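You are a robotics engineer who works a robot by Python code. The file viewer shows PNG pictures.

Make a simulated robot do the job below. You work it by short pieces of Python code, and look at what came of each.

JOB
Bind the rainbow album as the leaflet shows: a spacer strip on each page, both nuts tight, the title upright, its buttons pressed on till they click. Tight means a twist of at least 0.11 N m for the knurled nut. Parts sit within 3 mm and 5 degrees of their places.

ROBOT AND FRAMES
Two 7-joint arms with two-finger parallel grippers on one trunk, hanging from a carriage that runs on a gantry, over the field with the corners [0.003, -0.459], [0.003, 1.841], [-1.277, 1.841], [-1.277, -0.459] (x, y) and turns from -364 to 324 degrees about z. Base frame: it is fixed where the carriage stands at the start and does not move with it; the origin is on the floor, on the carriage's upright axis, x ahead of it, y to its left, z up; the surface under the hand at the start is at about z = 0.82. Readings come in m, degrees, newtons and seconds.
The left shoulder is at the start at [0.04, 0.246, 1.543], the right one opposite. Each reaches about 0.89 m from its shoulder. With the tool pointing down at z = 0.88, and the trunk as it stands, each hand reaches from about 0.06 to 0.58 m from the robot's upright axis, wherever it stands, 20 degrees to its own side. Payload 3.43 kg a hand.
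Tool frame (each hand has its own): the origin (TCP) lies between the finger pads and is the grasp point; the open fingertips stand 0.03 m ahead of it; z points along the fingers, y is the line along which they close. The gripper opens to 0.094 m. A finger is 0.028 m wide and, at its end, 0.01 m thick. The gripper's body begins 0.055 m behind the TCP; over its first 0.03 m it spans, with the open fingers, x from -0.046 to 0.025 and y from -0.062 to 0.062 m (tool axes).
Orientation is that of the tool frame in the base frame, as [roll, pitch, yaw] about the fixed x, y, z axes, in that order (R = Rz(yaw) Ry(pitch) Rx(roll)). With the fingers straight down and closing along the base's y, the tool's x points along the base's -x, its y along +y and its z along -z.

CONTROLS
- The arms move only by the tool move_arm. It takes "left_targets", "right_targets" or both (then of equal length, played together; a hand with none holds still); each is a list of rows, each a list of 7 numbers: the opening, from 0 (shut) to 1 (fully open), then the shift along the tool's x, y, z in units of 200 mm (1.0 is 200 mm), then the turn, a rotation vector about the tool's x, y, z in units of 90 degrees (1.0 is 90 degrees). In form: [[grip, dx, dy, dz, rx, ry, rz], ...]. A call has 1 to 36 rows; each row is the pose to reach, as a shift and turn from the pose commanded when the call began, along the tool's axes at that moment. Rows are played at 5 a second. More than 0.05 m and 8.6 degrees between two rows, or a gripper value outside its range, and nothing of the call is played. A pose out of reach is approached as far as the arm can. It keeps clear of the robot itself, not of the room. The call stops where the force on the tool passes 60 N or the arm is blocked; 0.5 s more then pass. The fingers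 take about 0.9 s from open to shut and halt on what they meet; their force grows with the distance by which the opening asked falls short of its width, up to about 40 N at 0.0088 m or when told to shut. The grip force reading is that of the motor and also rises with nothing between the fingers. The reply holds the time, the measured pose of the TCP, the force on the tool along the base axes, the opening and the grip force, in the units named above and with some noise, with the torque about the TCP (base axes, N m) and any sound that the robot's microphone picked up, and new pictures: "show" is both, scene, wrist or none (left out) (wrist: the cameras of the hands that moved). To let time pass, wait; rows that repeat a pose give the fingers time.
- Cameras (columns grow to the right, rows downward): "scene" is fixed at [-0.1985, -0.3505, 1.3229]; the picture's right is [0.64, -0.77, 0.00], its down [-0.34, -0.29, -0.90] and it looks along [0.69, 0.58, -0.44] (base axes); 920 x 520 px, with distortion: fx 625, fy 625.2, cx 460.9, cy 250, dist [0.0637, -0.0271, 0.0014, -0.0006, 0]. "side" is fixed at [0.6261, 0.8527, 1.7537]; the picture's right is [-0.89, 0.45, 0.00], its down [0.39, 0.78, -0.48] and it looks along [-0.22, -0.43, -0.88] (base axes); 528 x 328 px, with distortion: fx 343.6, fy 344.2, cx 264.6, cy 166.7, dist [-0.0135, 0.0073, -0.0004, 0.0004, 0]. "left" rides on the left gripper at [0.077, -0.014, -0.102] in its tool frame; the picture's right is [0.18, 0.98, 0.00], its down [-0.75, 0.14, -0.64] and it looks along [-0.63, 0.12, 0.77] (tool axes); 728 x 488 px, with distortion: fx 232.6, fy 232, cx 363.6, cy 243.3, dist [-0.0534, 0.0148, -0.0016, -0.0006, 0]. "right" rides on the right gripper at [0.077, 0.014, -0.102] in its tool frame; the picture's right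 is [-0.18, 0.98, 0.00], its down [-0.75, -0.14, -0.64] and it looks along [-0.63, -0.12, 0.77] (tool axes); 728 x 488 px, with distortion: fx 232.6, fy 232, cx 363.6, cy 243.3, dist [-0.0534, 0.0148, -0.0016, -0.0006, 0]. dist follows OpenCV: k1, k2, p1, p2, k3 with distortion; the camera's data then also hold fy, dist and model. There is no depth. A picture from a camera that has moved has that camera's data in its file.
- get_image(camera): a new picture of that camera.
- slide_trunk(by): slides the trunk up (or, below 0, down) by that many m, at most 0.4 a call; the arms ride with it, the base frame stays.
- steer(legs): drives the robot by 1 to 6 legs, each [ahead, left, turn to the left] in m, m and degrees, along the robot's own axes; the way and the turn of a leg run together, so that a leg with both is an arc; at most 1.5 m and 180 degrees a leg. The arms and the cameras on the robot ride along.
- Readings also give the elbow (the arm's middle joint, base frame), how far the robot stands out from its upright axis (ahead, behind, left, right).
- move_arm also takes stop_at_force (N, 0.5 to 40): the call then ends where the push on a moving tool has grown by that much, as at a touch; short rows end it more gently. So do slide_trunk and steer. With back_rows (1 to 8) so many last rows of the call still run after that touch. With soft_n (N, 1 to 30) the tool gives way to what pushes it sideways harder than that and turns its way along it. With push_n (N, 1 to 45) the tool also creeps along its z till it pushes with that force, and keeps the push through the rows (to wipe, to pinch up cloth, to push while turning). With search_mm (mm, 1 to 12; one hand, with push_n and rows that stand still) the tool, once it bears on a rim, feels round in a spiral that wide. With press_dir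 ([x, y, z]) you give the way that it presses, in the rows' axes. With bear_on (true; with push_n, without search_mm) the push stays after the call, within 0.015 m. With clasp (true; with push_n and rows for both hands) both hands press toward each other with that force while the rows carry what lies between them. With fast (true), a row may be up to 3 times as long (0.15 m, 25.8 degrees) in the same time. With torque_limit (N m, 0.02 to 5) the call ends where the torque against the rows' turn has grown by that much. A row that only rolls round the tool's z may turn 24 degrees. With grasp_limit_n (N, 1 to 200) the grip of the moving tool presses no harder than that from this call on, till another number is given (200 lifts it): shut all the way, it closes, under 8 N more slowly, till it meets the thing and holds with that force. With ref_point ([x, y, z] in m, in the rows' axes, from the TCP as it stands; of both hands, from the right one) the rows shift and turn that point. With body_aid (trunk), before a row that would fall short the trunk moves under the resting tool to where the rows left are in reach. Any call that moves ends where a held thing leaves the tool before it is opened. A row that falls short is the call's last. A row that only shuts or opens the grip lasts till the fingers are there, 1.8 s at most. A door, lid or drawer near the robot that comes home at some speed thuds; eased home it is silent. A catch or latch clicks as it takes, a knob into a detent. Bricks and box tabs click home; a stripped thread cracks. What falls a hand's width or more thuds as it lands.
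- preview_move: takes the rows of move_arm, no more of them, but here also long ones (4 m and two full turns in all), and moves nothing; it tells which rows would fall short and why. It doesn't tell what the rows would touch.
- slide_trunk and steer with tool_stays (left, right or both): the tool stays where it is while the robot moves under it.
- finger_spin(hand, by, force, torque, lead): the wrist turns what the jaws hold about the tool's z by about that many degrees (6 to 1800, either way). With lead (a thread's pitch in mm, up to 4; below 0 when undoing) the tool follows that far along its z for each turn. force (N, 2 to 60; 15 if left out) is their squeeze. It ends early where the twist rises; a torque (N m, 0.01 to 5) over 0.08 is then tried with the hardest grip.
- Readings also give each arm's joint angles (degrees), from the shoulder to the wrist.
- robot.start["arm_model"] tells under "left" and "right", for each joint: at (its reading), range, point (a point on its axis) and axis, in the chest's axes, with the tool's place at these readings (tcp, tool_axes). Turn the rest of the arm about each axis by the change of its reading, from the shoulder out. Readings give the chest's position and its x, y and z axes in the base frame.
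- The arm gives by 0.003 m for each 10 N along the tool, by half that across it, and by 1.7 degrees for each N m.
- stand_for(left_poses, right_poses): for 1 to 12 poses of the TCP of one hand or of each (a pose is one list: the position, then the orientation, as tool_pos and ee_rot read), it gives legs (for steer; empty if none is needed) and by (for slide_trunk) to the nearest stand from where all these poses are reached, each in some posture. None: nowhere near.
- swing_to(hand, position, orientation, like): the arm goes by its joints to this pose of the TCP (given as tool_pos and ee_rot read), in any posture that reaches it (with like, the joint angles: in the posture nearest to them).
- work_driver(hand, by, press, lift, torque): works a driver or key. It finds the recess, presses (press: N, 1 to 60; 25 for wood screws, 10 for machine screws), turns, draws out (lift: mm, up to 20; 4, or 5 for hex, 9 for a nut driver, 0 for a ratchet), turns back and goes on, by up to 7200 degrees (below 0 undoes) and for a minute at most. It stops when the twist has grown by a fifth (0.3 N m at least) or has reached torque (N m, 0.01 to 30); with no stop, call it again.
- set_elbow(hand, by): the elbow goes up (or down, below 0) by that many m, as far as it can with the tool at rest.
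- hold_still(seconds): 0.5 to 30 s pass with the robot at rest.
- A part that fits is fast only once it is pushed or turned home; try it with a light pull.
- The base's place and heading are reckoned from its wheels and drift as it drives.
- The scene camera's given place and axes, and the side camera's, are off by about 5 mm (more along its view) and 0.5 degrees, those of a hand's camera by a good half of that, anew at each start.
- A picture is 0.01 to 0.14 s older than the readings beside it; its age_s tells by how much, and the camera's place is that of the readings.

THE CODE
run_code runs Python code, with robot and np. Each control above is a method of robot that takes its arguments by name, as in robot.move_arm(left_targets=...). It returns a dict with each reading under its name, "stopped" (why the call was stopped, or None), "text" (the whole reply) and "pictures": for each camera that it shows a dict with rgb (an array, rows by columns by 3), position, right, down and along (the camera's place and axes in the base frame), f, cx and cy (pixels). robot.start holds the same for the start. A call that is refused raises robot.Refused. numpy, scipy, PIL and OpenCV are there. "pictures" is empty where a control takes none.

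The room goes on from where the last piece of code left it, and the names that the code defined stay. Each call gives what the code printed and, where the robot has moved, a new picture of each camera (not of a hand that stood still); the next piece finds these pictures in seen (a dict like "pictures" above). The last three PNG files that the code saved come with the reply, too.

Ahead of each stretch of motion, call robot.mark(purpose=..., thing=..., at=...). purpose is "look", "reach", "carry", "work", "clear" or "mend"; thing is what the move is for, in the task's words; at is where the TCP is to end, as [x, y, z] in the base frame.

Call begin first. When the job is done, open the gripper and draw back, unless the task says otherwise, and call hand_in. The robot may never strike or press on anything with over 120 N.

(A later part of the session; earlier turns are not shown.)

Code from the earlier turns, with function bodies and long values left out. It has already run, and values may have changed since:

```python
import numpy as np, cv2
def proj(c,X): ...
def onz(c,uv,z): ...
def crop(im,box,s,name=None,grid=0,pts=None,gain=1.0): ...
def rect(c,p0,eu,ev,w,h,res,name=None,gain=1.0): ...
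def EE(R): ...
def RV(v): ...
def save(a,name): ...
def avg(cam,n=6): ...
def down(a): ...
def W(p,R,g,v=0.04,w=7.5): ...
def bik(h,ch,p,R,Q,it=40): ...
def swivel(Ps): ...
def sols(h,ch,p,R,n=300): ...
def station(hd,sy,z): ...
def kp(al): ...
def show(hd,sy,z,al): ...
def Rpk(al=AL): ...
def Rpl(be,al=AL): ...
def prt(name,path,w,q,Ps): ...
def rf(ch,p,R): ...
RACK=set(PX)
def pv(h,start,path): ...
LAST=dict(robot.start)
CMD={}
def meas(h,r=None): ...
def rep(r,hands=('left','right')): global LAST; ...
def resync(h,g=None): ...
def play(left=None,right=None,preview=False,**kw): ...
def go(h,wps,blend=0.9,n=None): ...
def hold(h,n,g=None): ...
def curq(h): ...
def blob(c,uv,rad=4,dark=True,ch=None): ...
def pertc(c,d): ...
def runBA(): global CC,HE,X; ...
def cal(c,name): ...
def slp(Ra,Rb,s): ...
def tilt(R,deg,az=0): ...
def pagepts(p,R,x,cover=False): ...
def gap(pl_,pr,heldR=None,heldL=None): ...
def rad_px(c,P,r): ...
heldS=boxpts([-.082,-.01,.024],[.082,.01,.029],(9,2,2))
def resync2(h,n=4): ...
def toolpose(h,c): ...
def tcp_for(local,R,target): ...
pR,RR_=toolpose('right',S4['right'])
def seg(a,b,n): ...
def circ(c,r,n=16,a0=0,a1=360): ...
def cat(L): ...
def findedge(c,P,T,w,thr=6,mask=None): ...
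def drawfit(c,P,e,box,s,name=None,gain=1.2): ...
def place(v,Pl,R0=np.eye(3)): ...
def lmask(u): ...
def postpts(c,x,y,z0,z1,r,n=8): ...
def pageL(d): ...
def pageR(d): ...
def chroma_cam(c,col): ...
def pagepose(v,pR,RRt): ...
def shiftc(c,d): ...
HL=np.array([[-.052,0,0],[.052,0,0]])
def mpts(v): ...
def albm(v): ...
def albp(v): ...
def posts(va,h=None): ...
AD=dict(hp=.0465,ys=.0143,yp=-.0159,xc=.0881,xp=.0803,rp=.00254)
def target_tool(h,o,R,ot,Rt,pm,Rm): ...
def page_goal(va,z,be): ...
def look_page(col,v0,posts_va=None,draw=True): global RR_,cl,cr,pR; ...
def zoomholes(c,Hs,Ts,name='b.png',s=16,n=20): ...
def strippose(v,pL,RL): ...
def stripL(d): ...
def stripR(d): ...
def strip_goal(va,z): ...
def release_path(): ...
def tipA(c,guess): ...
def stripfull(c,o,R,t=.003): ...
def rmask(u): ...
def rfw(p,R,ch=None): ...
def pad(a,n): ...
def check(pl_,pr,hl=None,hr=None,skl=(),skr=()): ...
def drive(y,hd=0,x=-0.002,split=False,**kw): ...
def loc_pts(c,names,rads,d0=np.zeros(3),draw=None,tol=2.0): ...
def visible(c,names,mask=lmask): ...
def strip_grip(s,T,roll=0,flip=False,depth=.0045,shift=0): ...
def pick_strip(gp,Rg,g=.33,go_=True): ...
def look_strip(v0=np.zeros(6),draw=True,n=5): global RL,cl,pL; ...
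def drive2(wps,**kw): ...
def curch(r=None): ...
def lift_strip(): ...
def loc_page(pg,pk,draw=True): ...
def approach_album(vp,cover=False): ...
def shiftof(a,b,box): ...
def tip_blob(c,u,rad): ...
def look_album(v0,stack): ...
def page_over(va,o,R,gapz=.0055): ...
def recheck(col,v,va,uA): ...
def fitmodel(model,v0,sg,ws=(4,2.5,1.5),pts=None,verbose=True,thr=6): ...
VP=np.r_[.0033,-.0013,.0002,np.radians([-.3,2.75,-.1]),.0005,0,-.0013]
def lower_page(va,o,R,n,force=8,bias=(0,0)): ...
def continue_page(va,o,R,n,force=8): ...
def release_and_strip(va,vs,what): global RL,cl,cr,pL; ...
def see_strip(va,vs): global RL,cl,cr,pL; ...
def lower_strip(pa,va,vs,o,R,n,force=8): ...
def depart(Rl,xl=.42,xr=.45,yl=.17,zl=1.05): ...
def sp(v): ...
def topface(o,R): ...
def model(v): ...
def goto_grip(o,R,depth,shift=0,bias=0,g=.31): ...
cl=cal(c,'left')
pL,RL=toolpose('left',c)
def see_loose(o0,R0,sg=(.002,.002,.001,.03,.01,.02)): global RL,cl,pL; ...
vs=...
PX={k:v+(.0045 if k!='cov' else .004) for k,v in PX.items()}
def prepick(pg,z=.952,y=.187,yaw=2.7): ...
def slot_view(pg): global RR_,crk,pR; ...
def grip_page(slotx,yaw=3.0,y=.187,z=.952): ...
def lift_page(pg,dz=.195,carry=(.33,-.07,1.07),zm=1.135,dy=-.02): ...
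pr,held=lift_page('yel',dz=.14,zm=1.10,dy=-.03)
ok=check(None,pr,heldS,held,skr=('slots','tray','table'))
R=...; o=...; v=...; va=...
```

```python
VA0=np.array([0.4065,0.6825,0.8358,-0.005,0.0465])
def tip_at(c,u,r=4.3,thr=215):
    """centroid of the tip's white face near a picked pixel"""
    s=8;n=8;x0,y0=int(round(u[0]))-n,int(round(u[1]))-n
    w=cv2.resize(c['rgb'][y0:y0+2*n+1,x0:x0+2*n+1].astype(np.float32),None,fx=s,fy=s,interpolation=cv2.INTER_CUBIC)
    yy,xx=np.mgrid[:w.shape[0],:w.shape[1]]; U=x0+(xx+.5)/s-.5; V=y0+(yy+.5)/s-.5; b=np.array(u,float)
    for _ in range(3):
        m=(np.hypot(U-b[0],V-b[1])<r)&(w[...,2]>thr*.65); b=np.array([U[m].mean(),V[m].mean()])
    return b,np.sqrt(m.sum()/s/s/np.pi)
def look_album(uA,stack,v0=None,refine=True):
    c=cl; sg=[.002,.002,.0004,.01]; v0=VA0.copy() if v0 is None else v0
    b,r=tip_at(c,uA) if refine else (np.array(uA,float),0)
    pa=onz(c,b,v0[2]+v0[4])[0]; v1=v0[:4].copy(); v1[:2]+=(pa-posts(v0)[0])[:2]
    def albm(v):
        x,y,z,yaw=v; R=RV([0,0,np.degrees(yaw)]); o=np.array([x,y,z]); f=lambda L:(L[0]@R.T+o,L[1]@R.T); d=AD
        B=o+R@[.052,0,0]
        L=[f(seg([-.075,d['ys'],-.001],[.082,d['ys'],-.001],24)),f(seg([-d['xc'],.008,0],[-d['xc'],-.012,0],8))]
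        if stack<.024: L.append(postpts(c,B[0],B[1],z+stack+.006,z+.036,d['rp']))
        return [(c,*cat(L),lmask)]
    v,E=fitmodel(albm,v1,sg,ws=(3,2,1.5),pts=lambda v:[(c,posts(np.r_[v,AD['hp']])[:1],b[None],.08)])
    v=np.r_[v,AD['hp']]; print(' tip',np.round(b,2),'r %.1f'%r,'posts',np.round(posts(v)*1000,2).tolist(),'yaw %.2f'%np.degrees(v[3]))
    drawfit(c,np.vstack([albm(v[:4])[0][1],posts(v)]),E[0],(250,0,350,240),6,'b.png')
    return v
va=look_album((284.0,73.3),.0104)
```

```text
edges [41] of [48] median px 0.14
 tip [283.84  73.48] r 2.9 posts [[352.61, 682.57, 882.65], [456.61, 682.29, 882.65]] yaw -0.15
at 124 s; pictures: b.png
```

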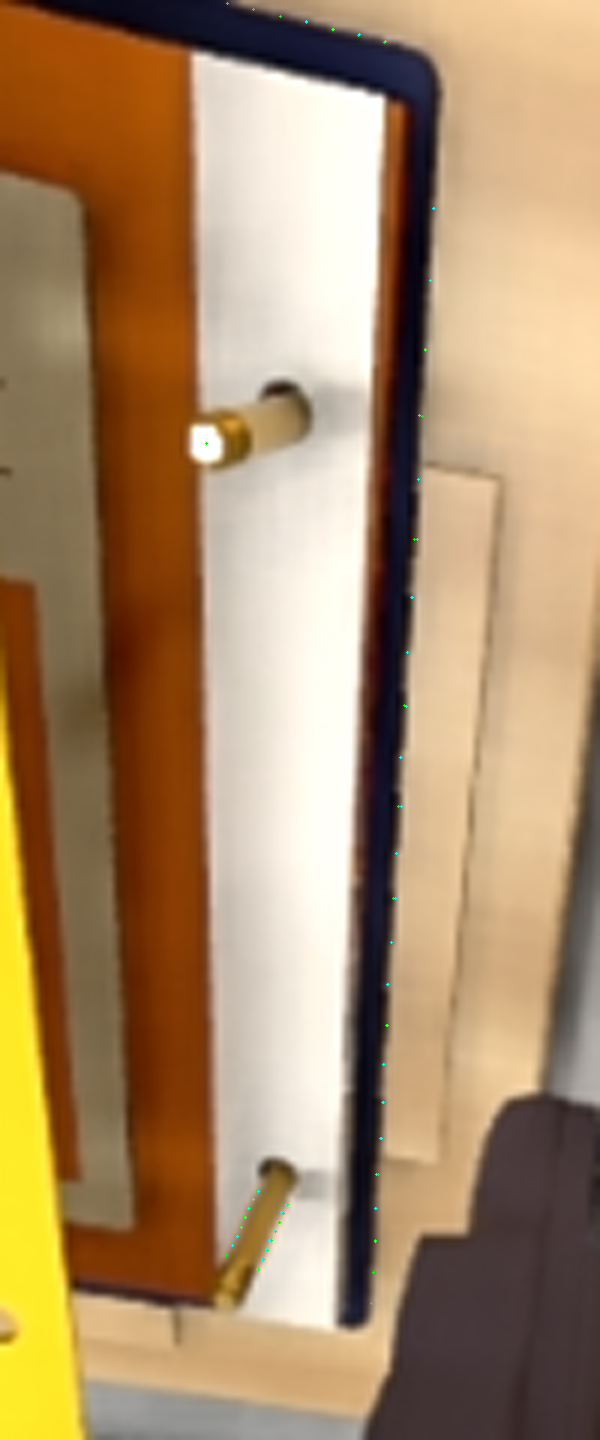

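```python
ZMIN=.877
def page_over(va,o,R,gapz=.004):
    tipz=va[2]+va[4]
    p1,R1=target_tool('right',o,R,*page_goal(va,tipz+gapz,7),pR,RR_)
    return play(right=go('right',[W(p1+[0,0,.006],R1,0,v=.012),W(p1,R1,0,v=.004)],blend=.25))
def page_end(va,n):
    st=va[2]+n*.0052; zf=max(.844,st+.006); be=max(np.degrees(np.arcsin((max(ZMIN,st+.0235)-zf-.001)/.116)),7); return zf,be
def lower_page(va,o,R,n,force=8,bias=(0,0)):
    tipz=va[2]+va[4]; zf,be=page_end(va,n)
    va=va+np.r_[bias,0,0,0]
    zs=[tipz+.003,tipz-.010,zf] if zf<tipz-.012 else [tipz+.003,zf]; bes=[7,7,be] if len(zs)==3 else [7,be]
    wps=[W(*target_tool('right',o,R,*page_goal(va,z,b),pR,RR_),0,v=vv,w=1.5) for z,b,vv in zip(zs,bes,[.0012,.004,.006])]
    path=go('right',wps,blend=.3); print(len(path),wps[-1]['p'],be)
    return play(right=path,stop_at_force=force)
def continue_page(va,o,R,n,force=8):
    zf,be=page_end(va,n); b0=-EE(R)[0]
    wps=[W(*target_tool('right',o,R,*page_goal(va,z,b),pR,RR_),0,v=vv,w=ww) for z,b,vv,ww in [(o[2]-.0005,b0,.001,.6),(max(o[2]-.008,zf+.0005),7,.003,1.),(zf,be,.006,1.5)]]
    path=go('right',wps,blend=.3); print(len(path),wps[-1]['p'],be)
    return play(right=path,stop_at_force=force)
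robot.mark(purpose='carry',thing='yellow page onto the posts',at=[0.323,0.570,0.877])
page_over(va,o,R)
v,o,R,va,err=recheck('yel',v,va,None); print(err)
```

```text
t 125.5 stopped=None base [-0.0059, 0.5774, 0.8] chest z 1.4760
 right pos [322.3, 570.0, 900.6] rot [90.5, 7.7, 119.8] F [0.7, -0.3, -0.5] M [0.01, 0.04, 0.02] open 0.0060 grip 40.0 q [-22, 1, -22, 72, -10, 37, 68] dev [-0.9, 0.2, -0.1] [0.1, -0.1, 0.0]
  right joints allow a turn about the tool's z of: [90.0, -310.0]
 edges [142, 34] of [144, 34] median px 0.13
 grip [ 3.4 -1.1  0.9] [-0.17  3.04 -0.17] [ 1.1 -0.4 -0.3] holes [[352.72, 684.13, 886.48], [456.72, 683.61, 886.99]] rpy [-7.12 -0.28 -0.29]
 holes - posts [[0.1, 1.48, 3.94], [0.1, 1.27, 4.45]]
0.0014828139516396277
at 125 s; pictures: scene, right, side, a.png, b.png
```

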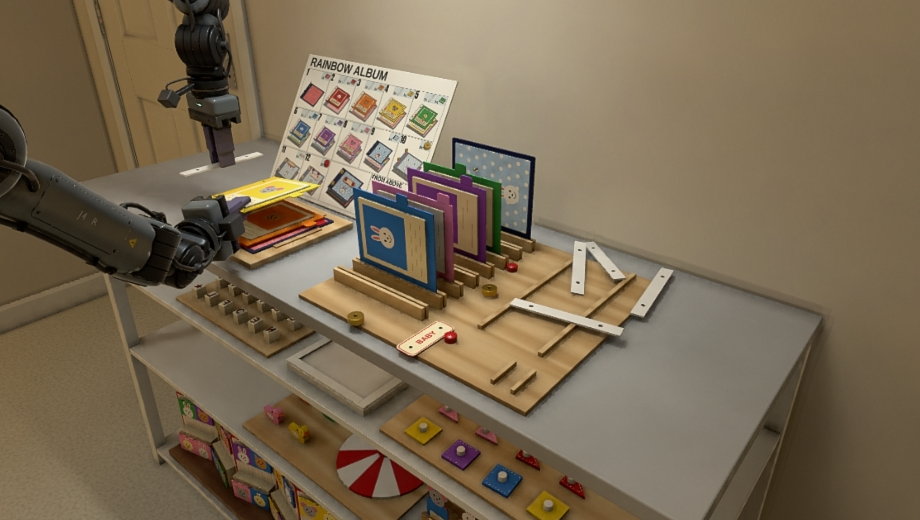

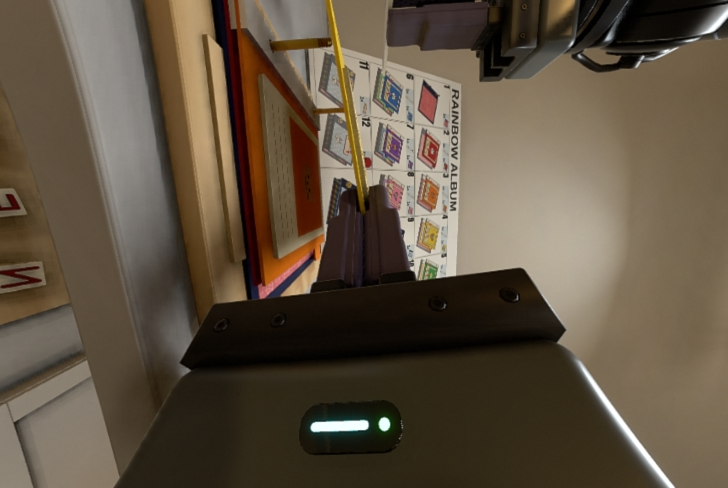

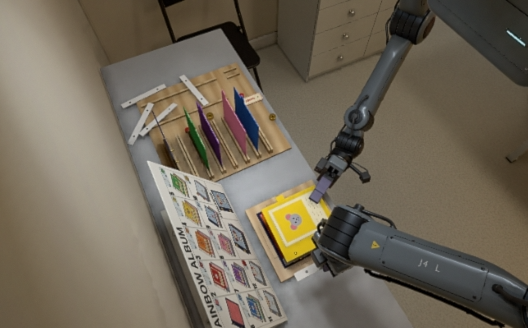

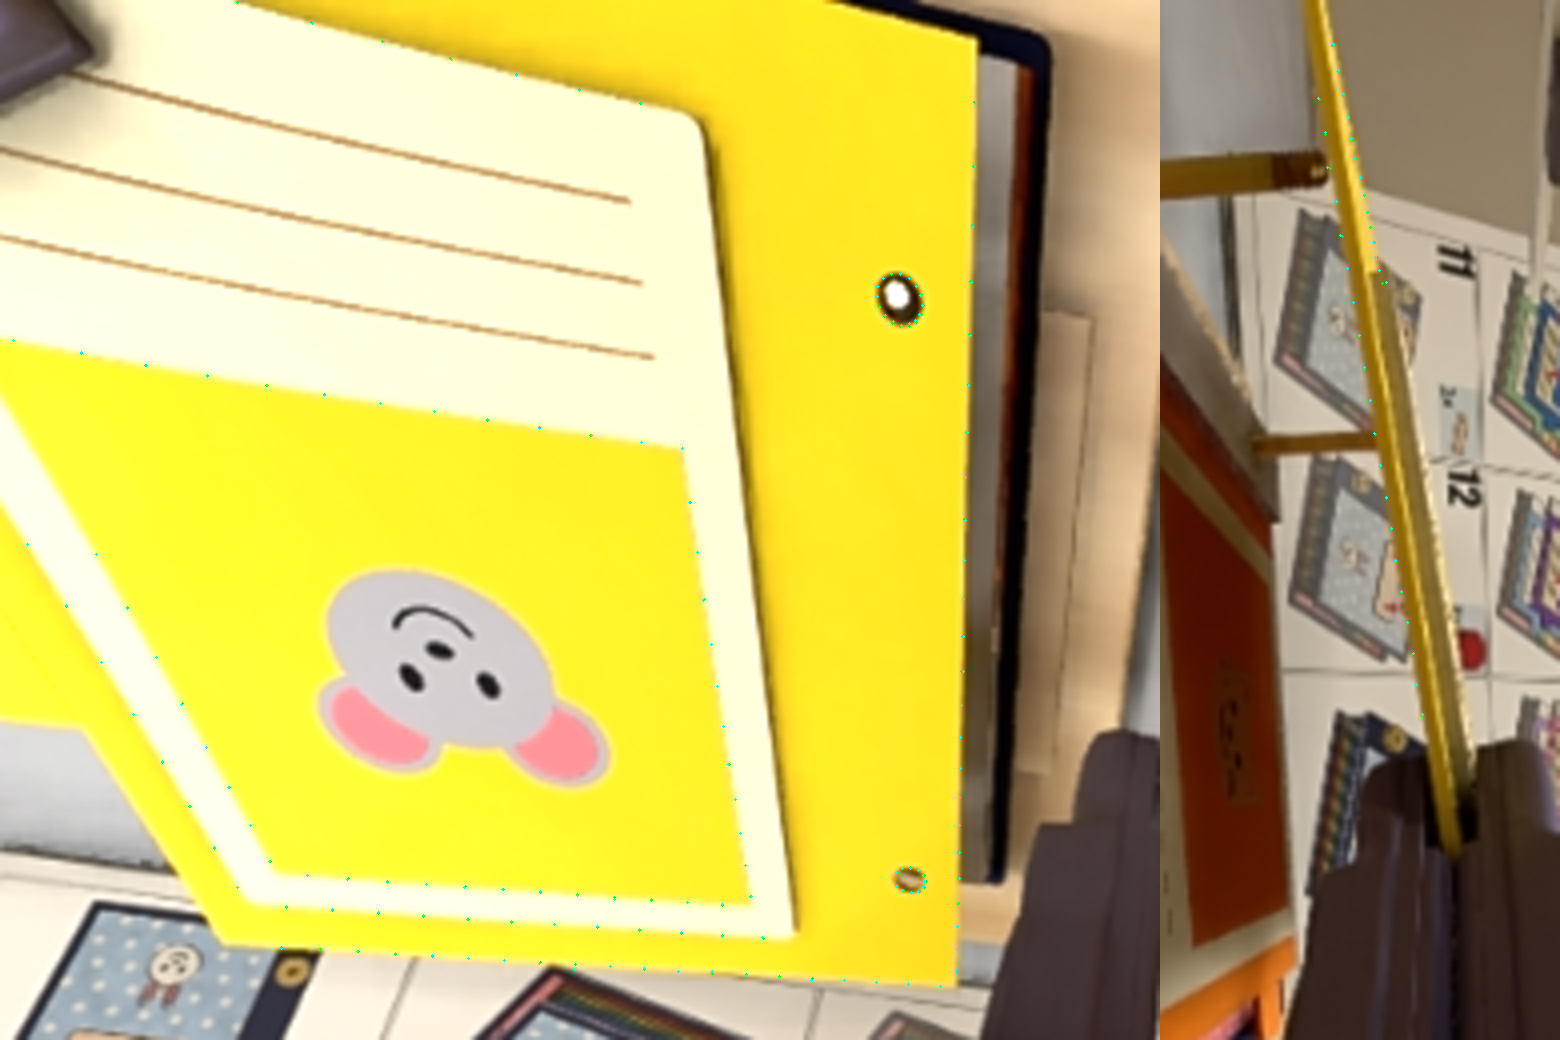

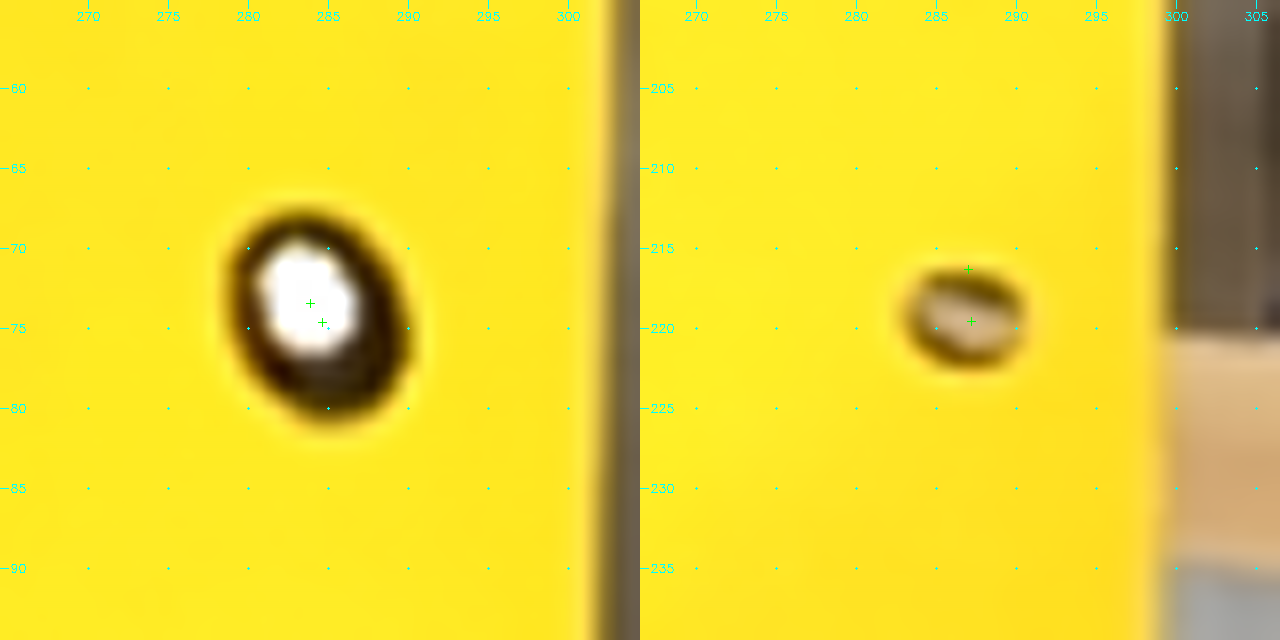

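```python
def page_enter(va,o,R,dz=-.003):
    tipz=va[2]+va[4]
    wps=[W(*target_tool('right',o,R,*page_goal(va,z,7),pR,RR_),0,v=vv,w=1.5) for z,vv in ((tipz+.0032,.0012),(tipz+dz,.003))]
    return play(right=go('right',wps,blend=.3),stop_at_force=6)
page_enter(va,o,R)
v,o,R,va,err=recheck('yel',v,va,None); print(err)
```

```text
t 126.7 stopped=None base [-0.0059, 0.5774, 0.8] chest z 1.4760
 right pos [324.8, 568.7, 895.2] rot [90.8, 7.2, 119.9] F [-0.9, -1.1, -0.5] M [-0.02, 0.01, 0.0] open 0.0060 grip 40.1 q [-22, 1, -22, 70, -10, 38, 69] dev [1.4, 0.5, 1.6] [0.2, 0.1, -0.0]
  right joints allow a turn about the tool's z of: [90.0, -310.0]
 edges [143, 34] of [144, 34] median px 0.13
 grip [ 2.7 -1.2  0.2] [-0.15  3.06 -0.21] [ 1.3 -0.6 -0.9] holes [[353.45, 683.33, 881.45], [457.45, 682.73, 881.44]] rpy [-6.85  0.   -0.33]
 holes - posts [[0.71, 0.52, -1.08], [0.7, 0.22, -1.08]]
0.0007096458435886799
at 127 s; pictures: scene, right, side, a.png, b.png
```

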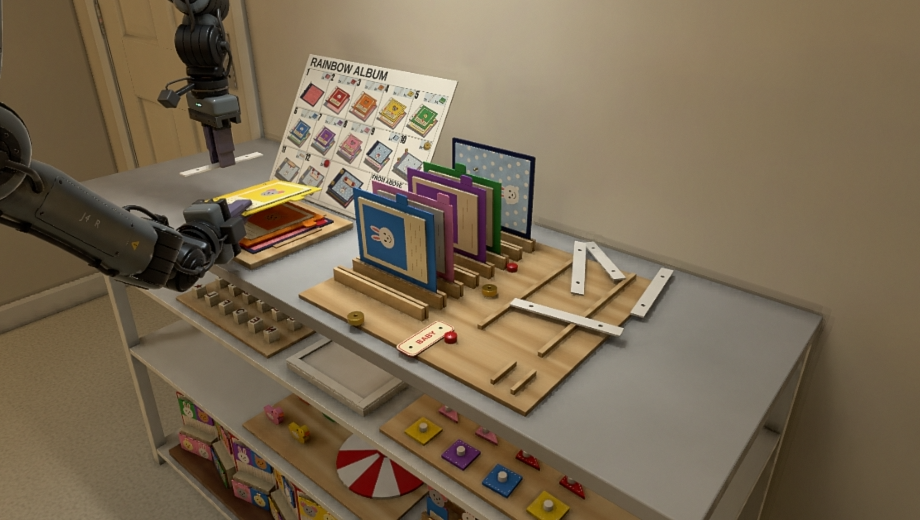

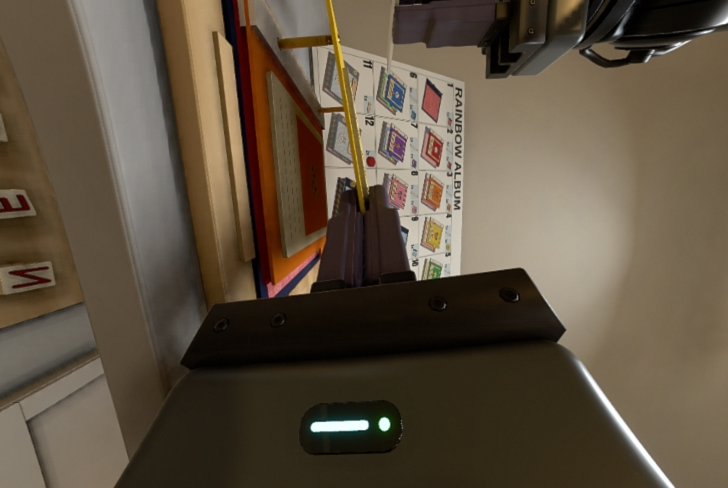

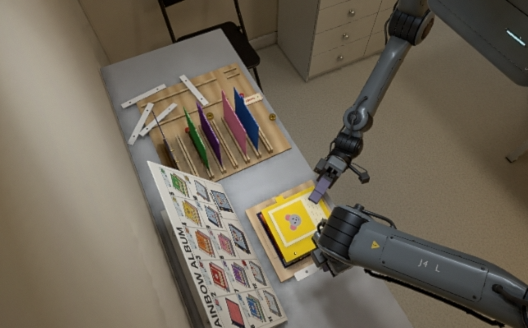

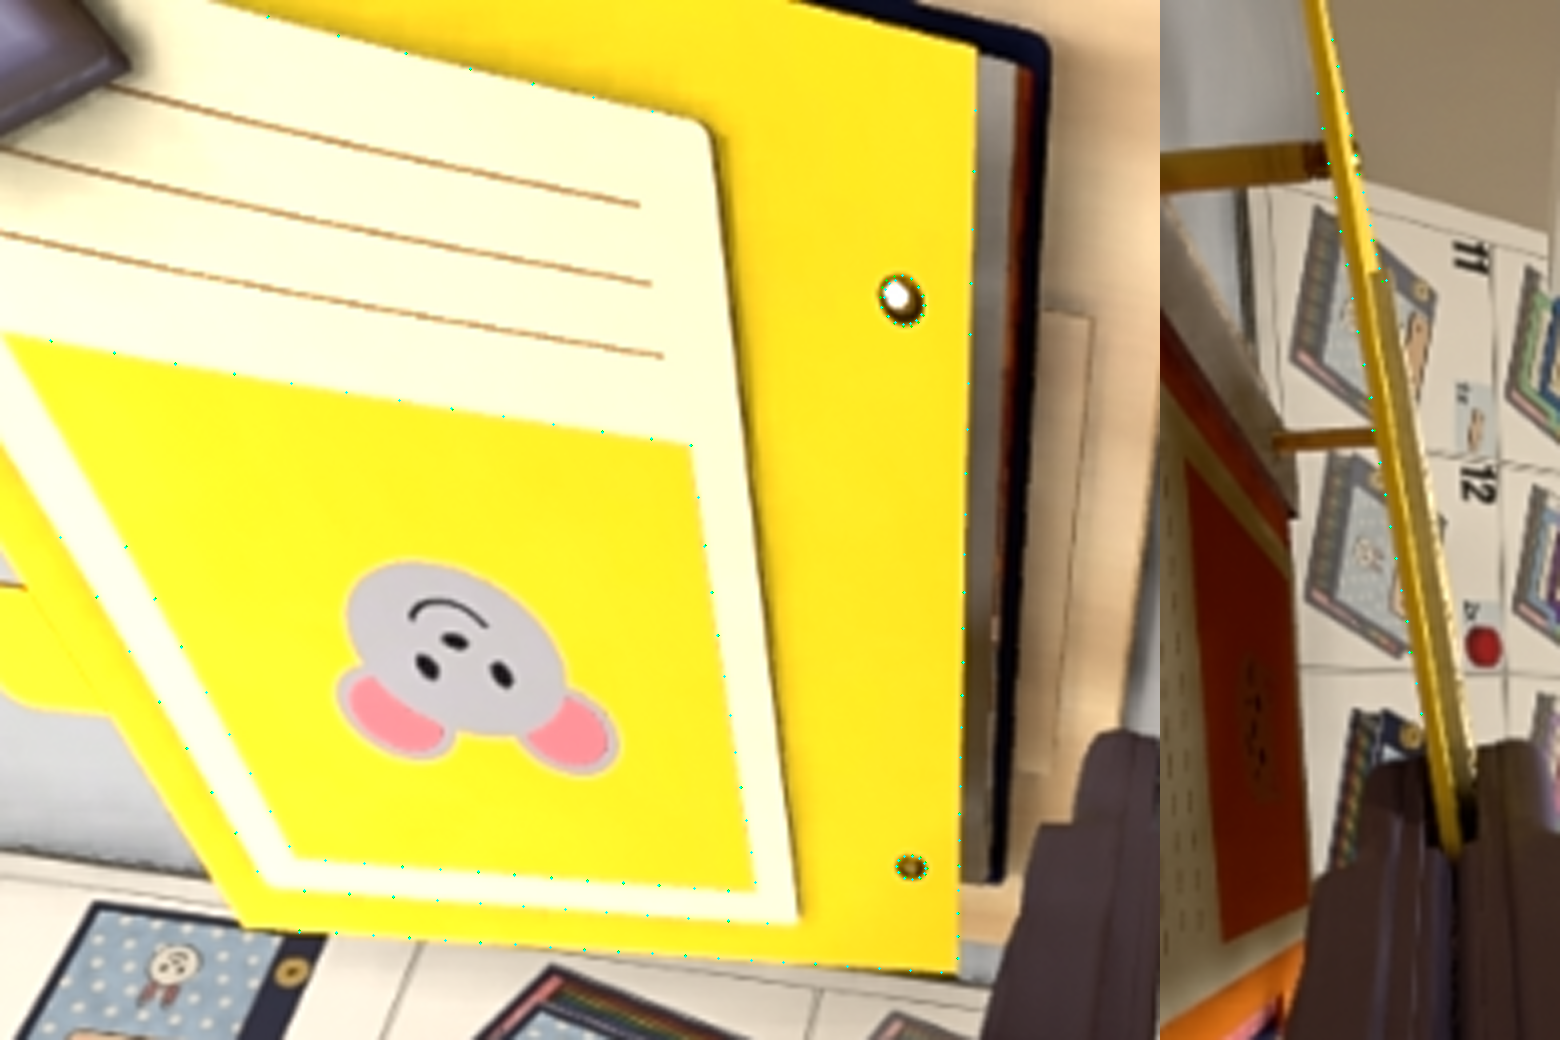

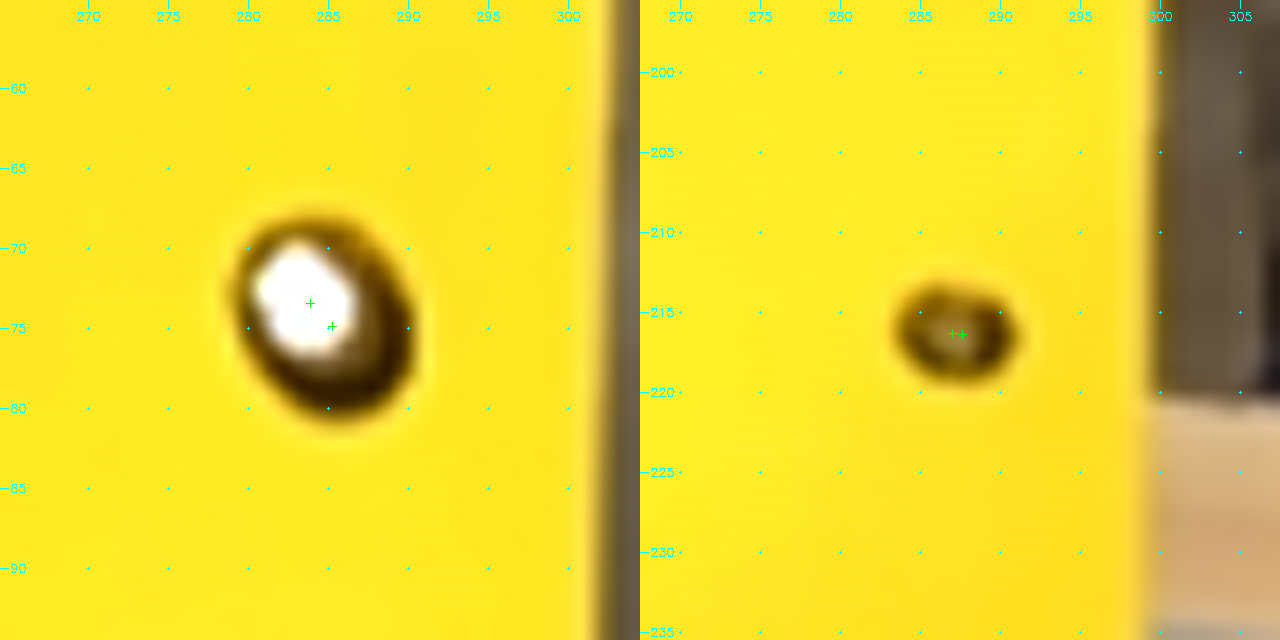

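```python
r=continue_page(va,o,R,2)
```

```text
8 [0.323  0.5692 0.8742] 11.725694072545238
t 128.8 stopped=None base [-0.0059, 0.5774, 0.8] chest z 1.4760
 right pos [322.6, 570.1, 875.5] rot [93.4, 11.7, 120.6] F [0.9, -0.3, -0.4] M [0.06, 0.01, -0.15] open 0.0060 grip 39.9 q [-20, 1, -23, 67, -9, 38, 66] dev [-0.4, 0.9, 1.3] [-0.1, 0.0, 0.1]
  right joints allow a turn about the tool's z of: [90.0, -310.0]
at 129 s; pictures: scene, right, side
```

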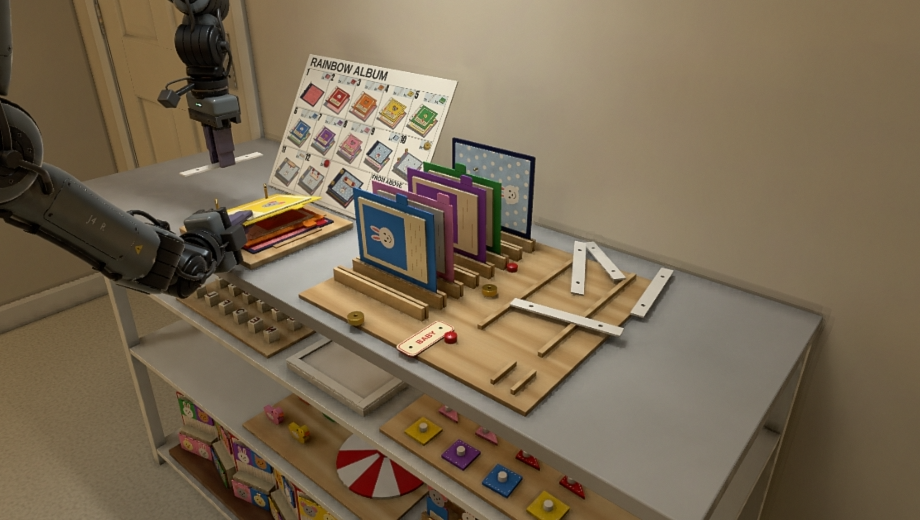

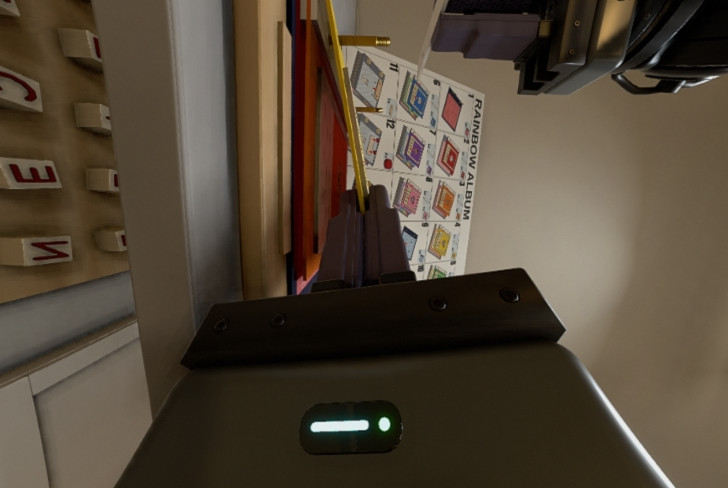

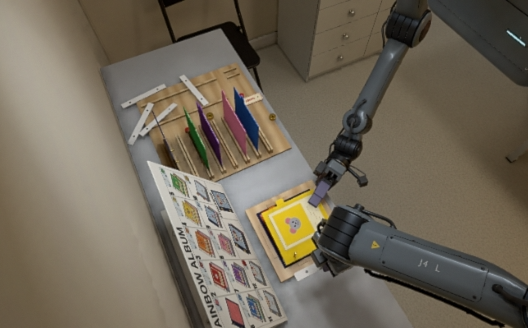

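```python
r=release_and_strip(va,vs,'yellow page')
pa,o,R=see_strip(va,vs)
```

```text
89 every row is in reach
t 132.9 stopped=None base [-0.0059, 0.5774, 0.8] chest z 1.4760
 left pos [403.3, 684.3, 916.2] rot [-179.2, 0.1, 179.9] F [0.7, 1.2, -0.1] M [-0.02, -0.03, 0.01] open 0.0193 grip 12.4 q [60, 22, -102, 82, -62, -23, 146] dev [0.3, 0.3, 0.0] [0.2, -0.0, -0.1]
 right pos [269.5, 561.6, 873.5] rot [93.5, 11.7, 120.6] F [0.1, -0.9, -0.9] M [-0.03, 0.02, -0.04] open 0.0159 grip 0.0 q [-27, 2, -23, 70, -9, 41, 64] dev [1.5, 0.4, 1.3] [-0.1, 0.1, 0.0]
  left joints allow a turn about the tool's z of: [340.0, -210.0]
  right joints allow a turn about the tool's z of: [110.0, -300.0]
 tip [379.1 114.1] post A [353.81 683.4  882.53] expected [352.75 682.81 882.53] holes [[354.63, 684.75, 887.94], [458.63, 684.04, 887.59]] yaw -0.39 vs -0.17
at 133 s; pictures: scene, right, left, side, b.png
```

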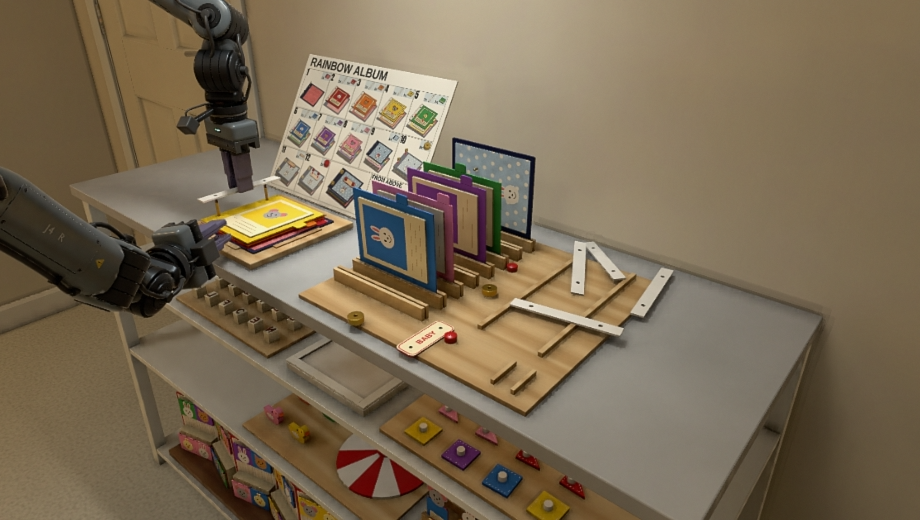

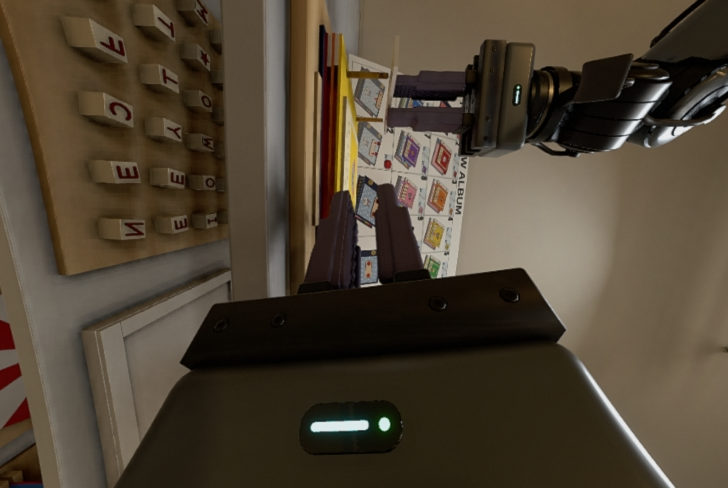

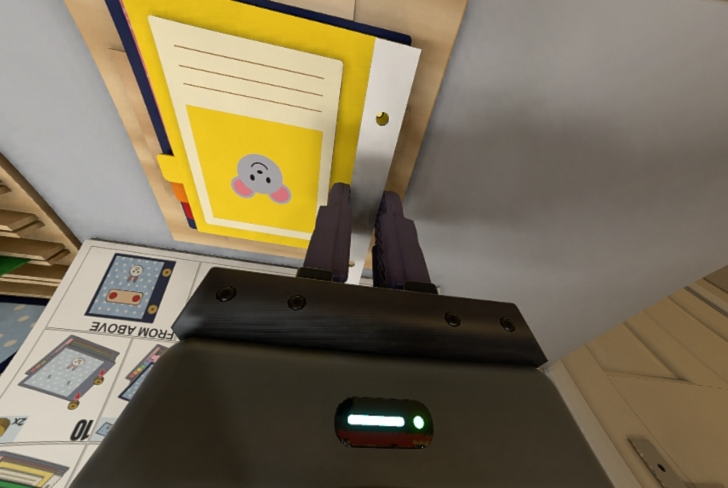

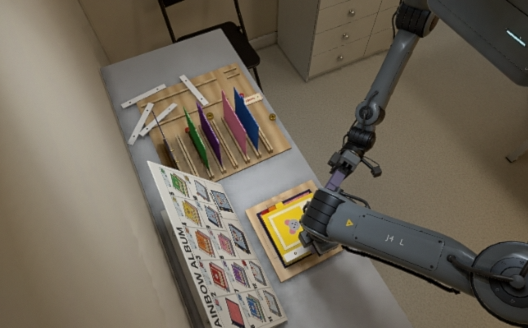

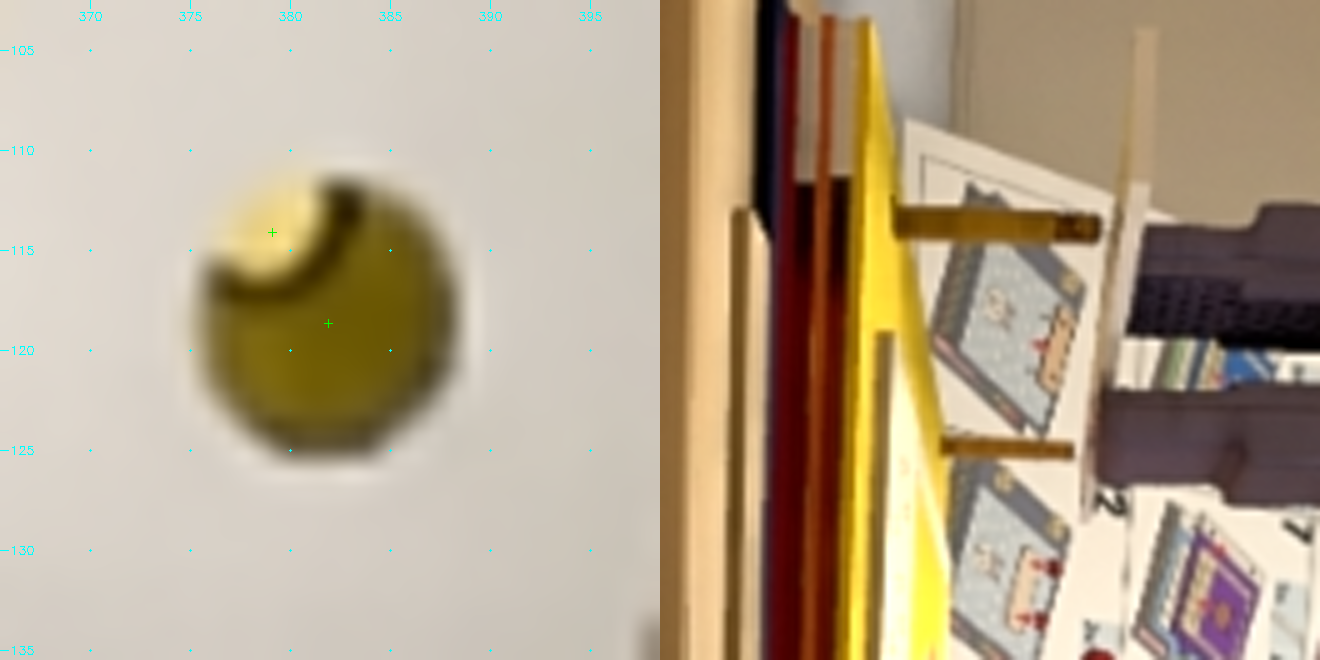

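```python
pa=onz(cl,np.array([378.3,113.3]),va[2]+va[4])[0]; print(pa)
r=lower_strip(pa,va,vs,o,R,2)
```

```text
[0.3535 0.6829 0.8825]
t 134.8 stopped=stopped in row 7 (left hand): the force on the tool changed by as much as was asked; the commanded pose now lies on the row's line, as far along as the tool got base [-0.0059, 0.5774, 0.8] chest z 1.4769
 left pos [402.8, 682.6, 902.1] rot [-178.9, 0.0, -180.0] F [0.3, 0.7, 0.5] M [0.03, -0.05, 0.02] open 0.0193 grip 11.9 q [60, 20, -103, 79, -59, -23, 145] dev [1.0, 0.2, 20.1] [0.0, 0.3, -0.2]
  left joints allow a turn about the tool's z of: [340.0, -200.0]
  stopped in row 7 (left hand): the force on the tool changed by as much as was asked; the commanded pose now lies on the row's line, as far along as the tool got
at 135 s; pictures: scene, left, side
```

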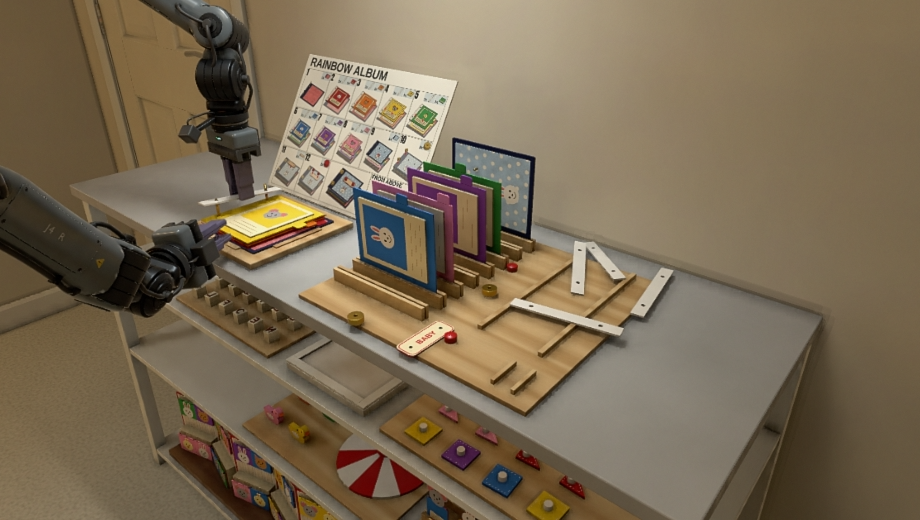

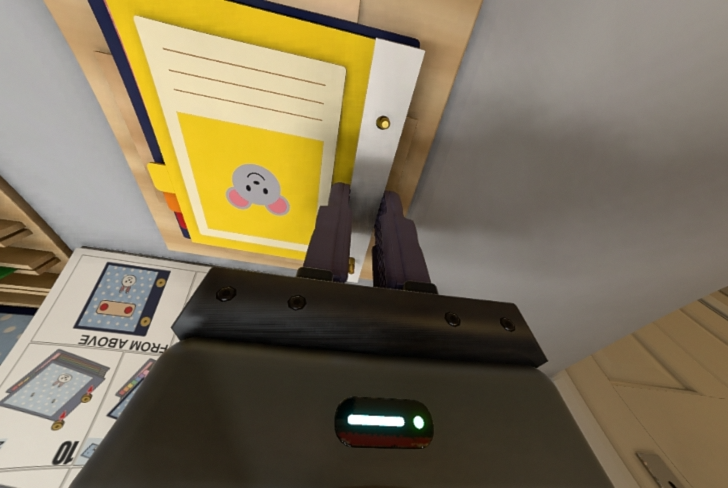

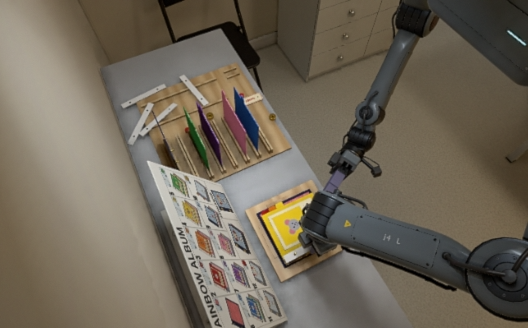

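```python
resync('left')
vs2=look_strip(vs)
cr=cal(avg('right',5),'right')
o,R=strippose(vs2,pL,RL); Hs=HL@R.T+o; print(np.round(Hs*1000,1),EE(R))
a=crop(cl['rgb'],(366,106,399,139),20,pts=proj(cl,[Hs[0],np.r_[Hs[0][:2],va[2]+va[4]]]),grid=5); b_=crop(cr['rgb'],(300,30,432,162),5,gain=1.4)
save(np.hstack([a,b_]),'b.png')
```

```text
edges [66] of [69] median px 0.12
 strip in hand [-1.2 -0.9 -1.3] [-0.62  5.16  0.39]
[[352.  682.5 881.3]
 [455.5 682.  872. ]] [-0.3694  5.1335 -0.2621]
at 135 s; pictures: a.png, b.png
```

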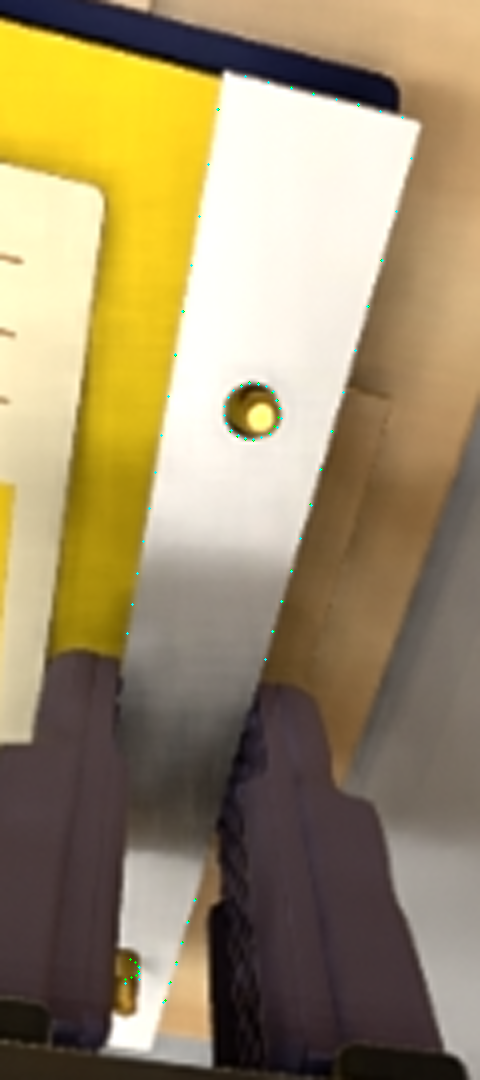

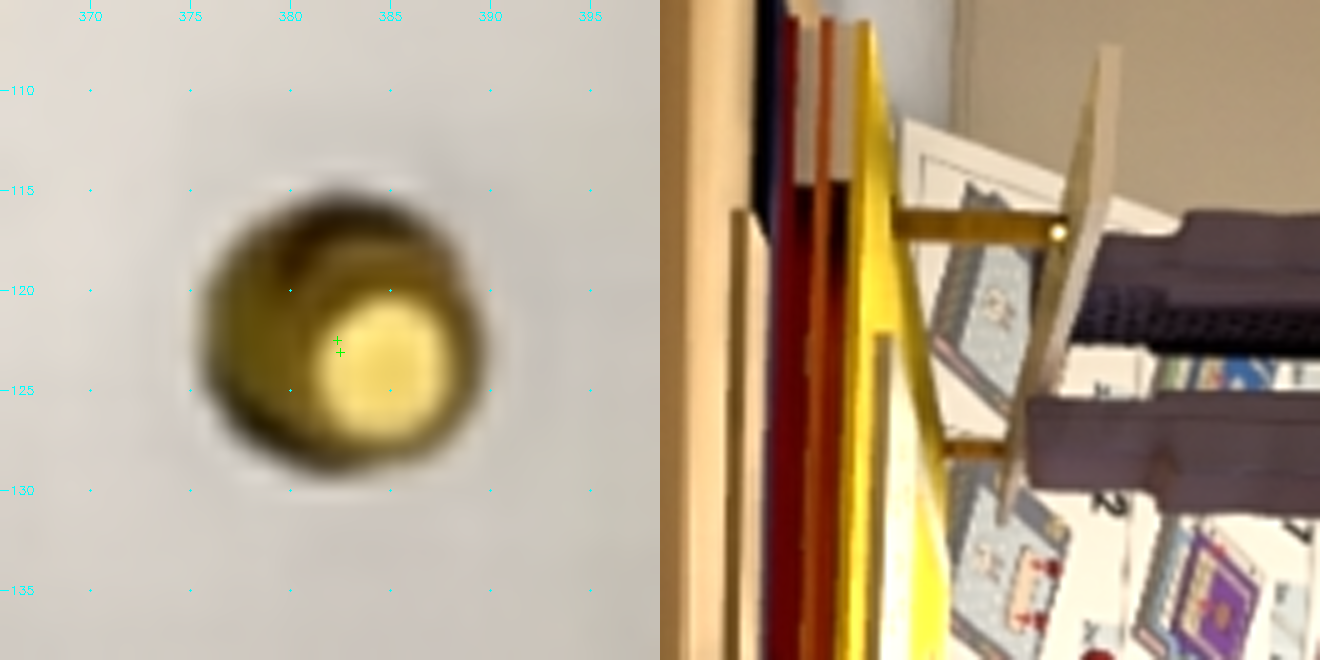

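```python
tipz=va[2]+va[4]
pa=onz(cl,np.array([384.7,123.8]),tipz)[0]; print(np.round((pa-Hs[0])*1000,2))
Rt=RV([0,0,np.degrees(va[3])]); ot=pa+Rt@[.052,0,0]; n=2
zend=va[2]+n*.0052+.002+.0018+(.0045-vs2[2])+.0012
o1=np.r_[ot[:2],o[2]+.0005]
wps=[W(*target_tool('left',o,R,o1,Rt@RV([0,5.1,0]),pL,RL),0,v=.001,w=1.5),
     W(*target_tool('left',o,R,np.r_[ot[:2],.869],Rt,pL,RL),0,v=.003,w=1.5),
     W(*target_tool('left',o,R,np.r_[ot[:2],zend],Rt,pL,RL),0,v=.006,w=1.5)]
path=go('left',wps,blend=.3); print(len(path),wps[-1]['p'],zend)
robot.mark(purpose='mend',thing='spacer strip caught on the thread step: centre and lower it',at=wps[-1]['p'].tolist())
r=play(left=path,stop_at_force=8)
```

```text
[0.09 1.07 1.2 ]
8 [0.4009 0.6836 0.8825] 0.8572707533756024
t 137.1 stopped=None base [-0.0059, 0.5774, 0.8] chest z 1.4770
 left pos [400.3, 683.8, 880.9] rot [-179.1, 5.4, -179.8] F [-0.2, -1.0, -0.5] M [0.01, -0.03, -0.02] open 0.0193 grip 12.0 q [57, 22, -105, 80, -53, -29, 143] dev [-0.6, 0.2, -1.6] [-0.1, -0.3, 0.1]
  left joints allow a turn about the tool's z of: [340.0, -190.0]
at 137 s; pictures: scene, left, side
```

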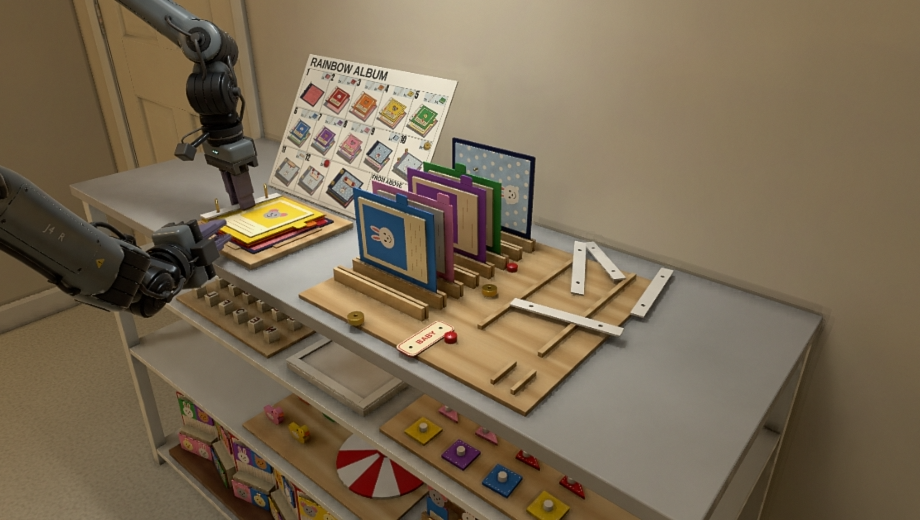

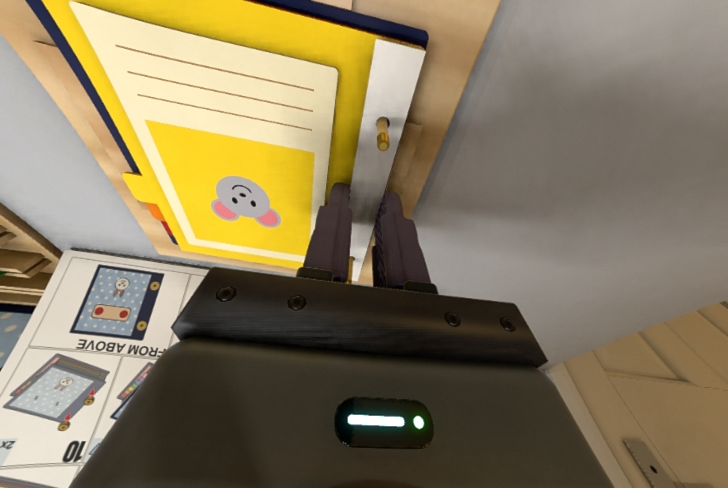

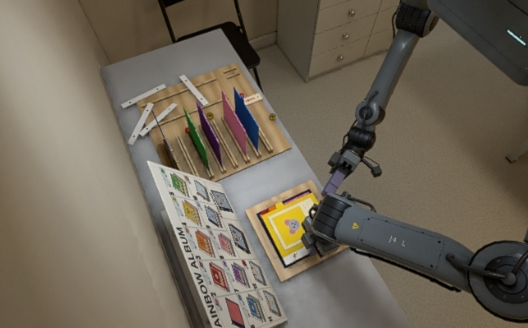

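```python
pl_,pr=depart(Rl=tilt(down(100),6),xl=.45,xr=.45,yl=.14,zl=1.04)
ok=check(pl_,pr,skl=('album','board'),skr=('album','board')); print(ok,len(pl_),len(pr))
if ok:
    robot.mark(purpose='clear',thing='spacer strip on the yellow page',at=pl_[-1][0].tolist())
    play(left=pl_,right=pr); print(LAST['stands out'])
    save(np.hstack([crop(robot.get_image(camera='scene')['pictures']['scene']['rgb'],(180,150,360,280),5)]),'a.png')
```

```text
left     16 err 0@0 lim 18@7 arm 185leaf@0 body 114table@0 fin 31table@0 [81, 30, -110, 100, -65, -17, 79] [0.33 0.97 1.42]
right    16 err 0@0 lim 28@0 arm 123table@0 body 38blu@14 fin 41table@0 [7, 58, -30, 103, -39, 12, 36] [0.09 0.06 1.29]
gap 91 every row is in reach
True 16 16
t 140.8 stopped=None base [-0.0059, 0.5774, 0.8] chest z 1.4774
 left pos [441.2, 725.5, 1039.4] rot [173.7, 1.1, 100.9] F [0.3, -0.2, 0.7] M [0.0, -0.01, 0.0] open 0.0315 grip 0.0 q [83, 29, -113, 101, -63, -17, 80] dev [-0.7, -0.4, -0.6] [0.0, -0.4, 0.1]
 right pos [449.5, 367.0, 1075.3] rot [179.7, 59.9, -114.3] F [-0.4, 0.4, -0.7] M [0.02, 0.0, -0.02] open 0.0235 grip 0.0 q [6, 55, -26, 103, -42, 11, 34] dev [2.4, 1.1, 0.3] [-0.0, 0.2, 0.1]
  left joints allow a turn about the tool's z of: [260.0, -100.0]
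  right joints allow a turn about the tool's z of: [150.0, -220.0]
[0.498, 0.094, 0.462, 0.6]
at 141 s; pictures: scene, right, left, side, a.png
```

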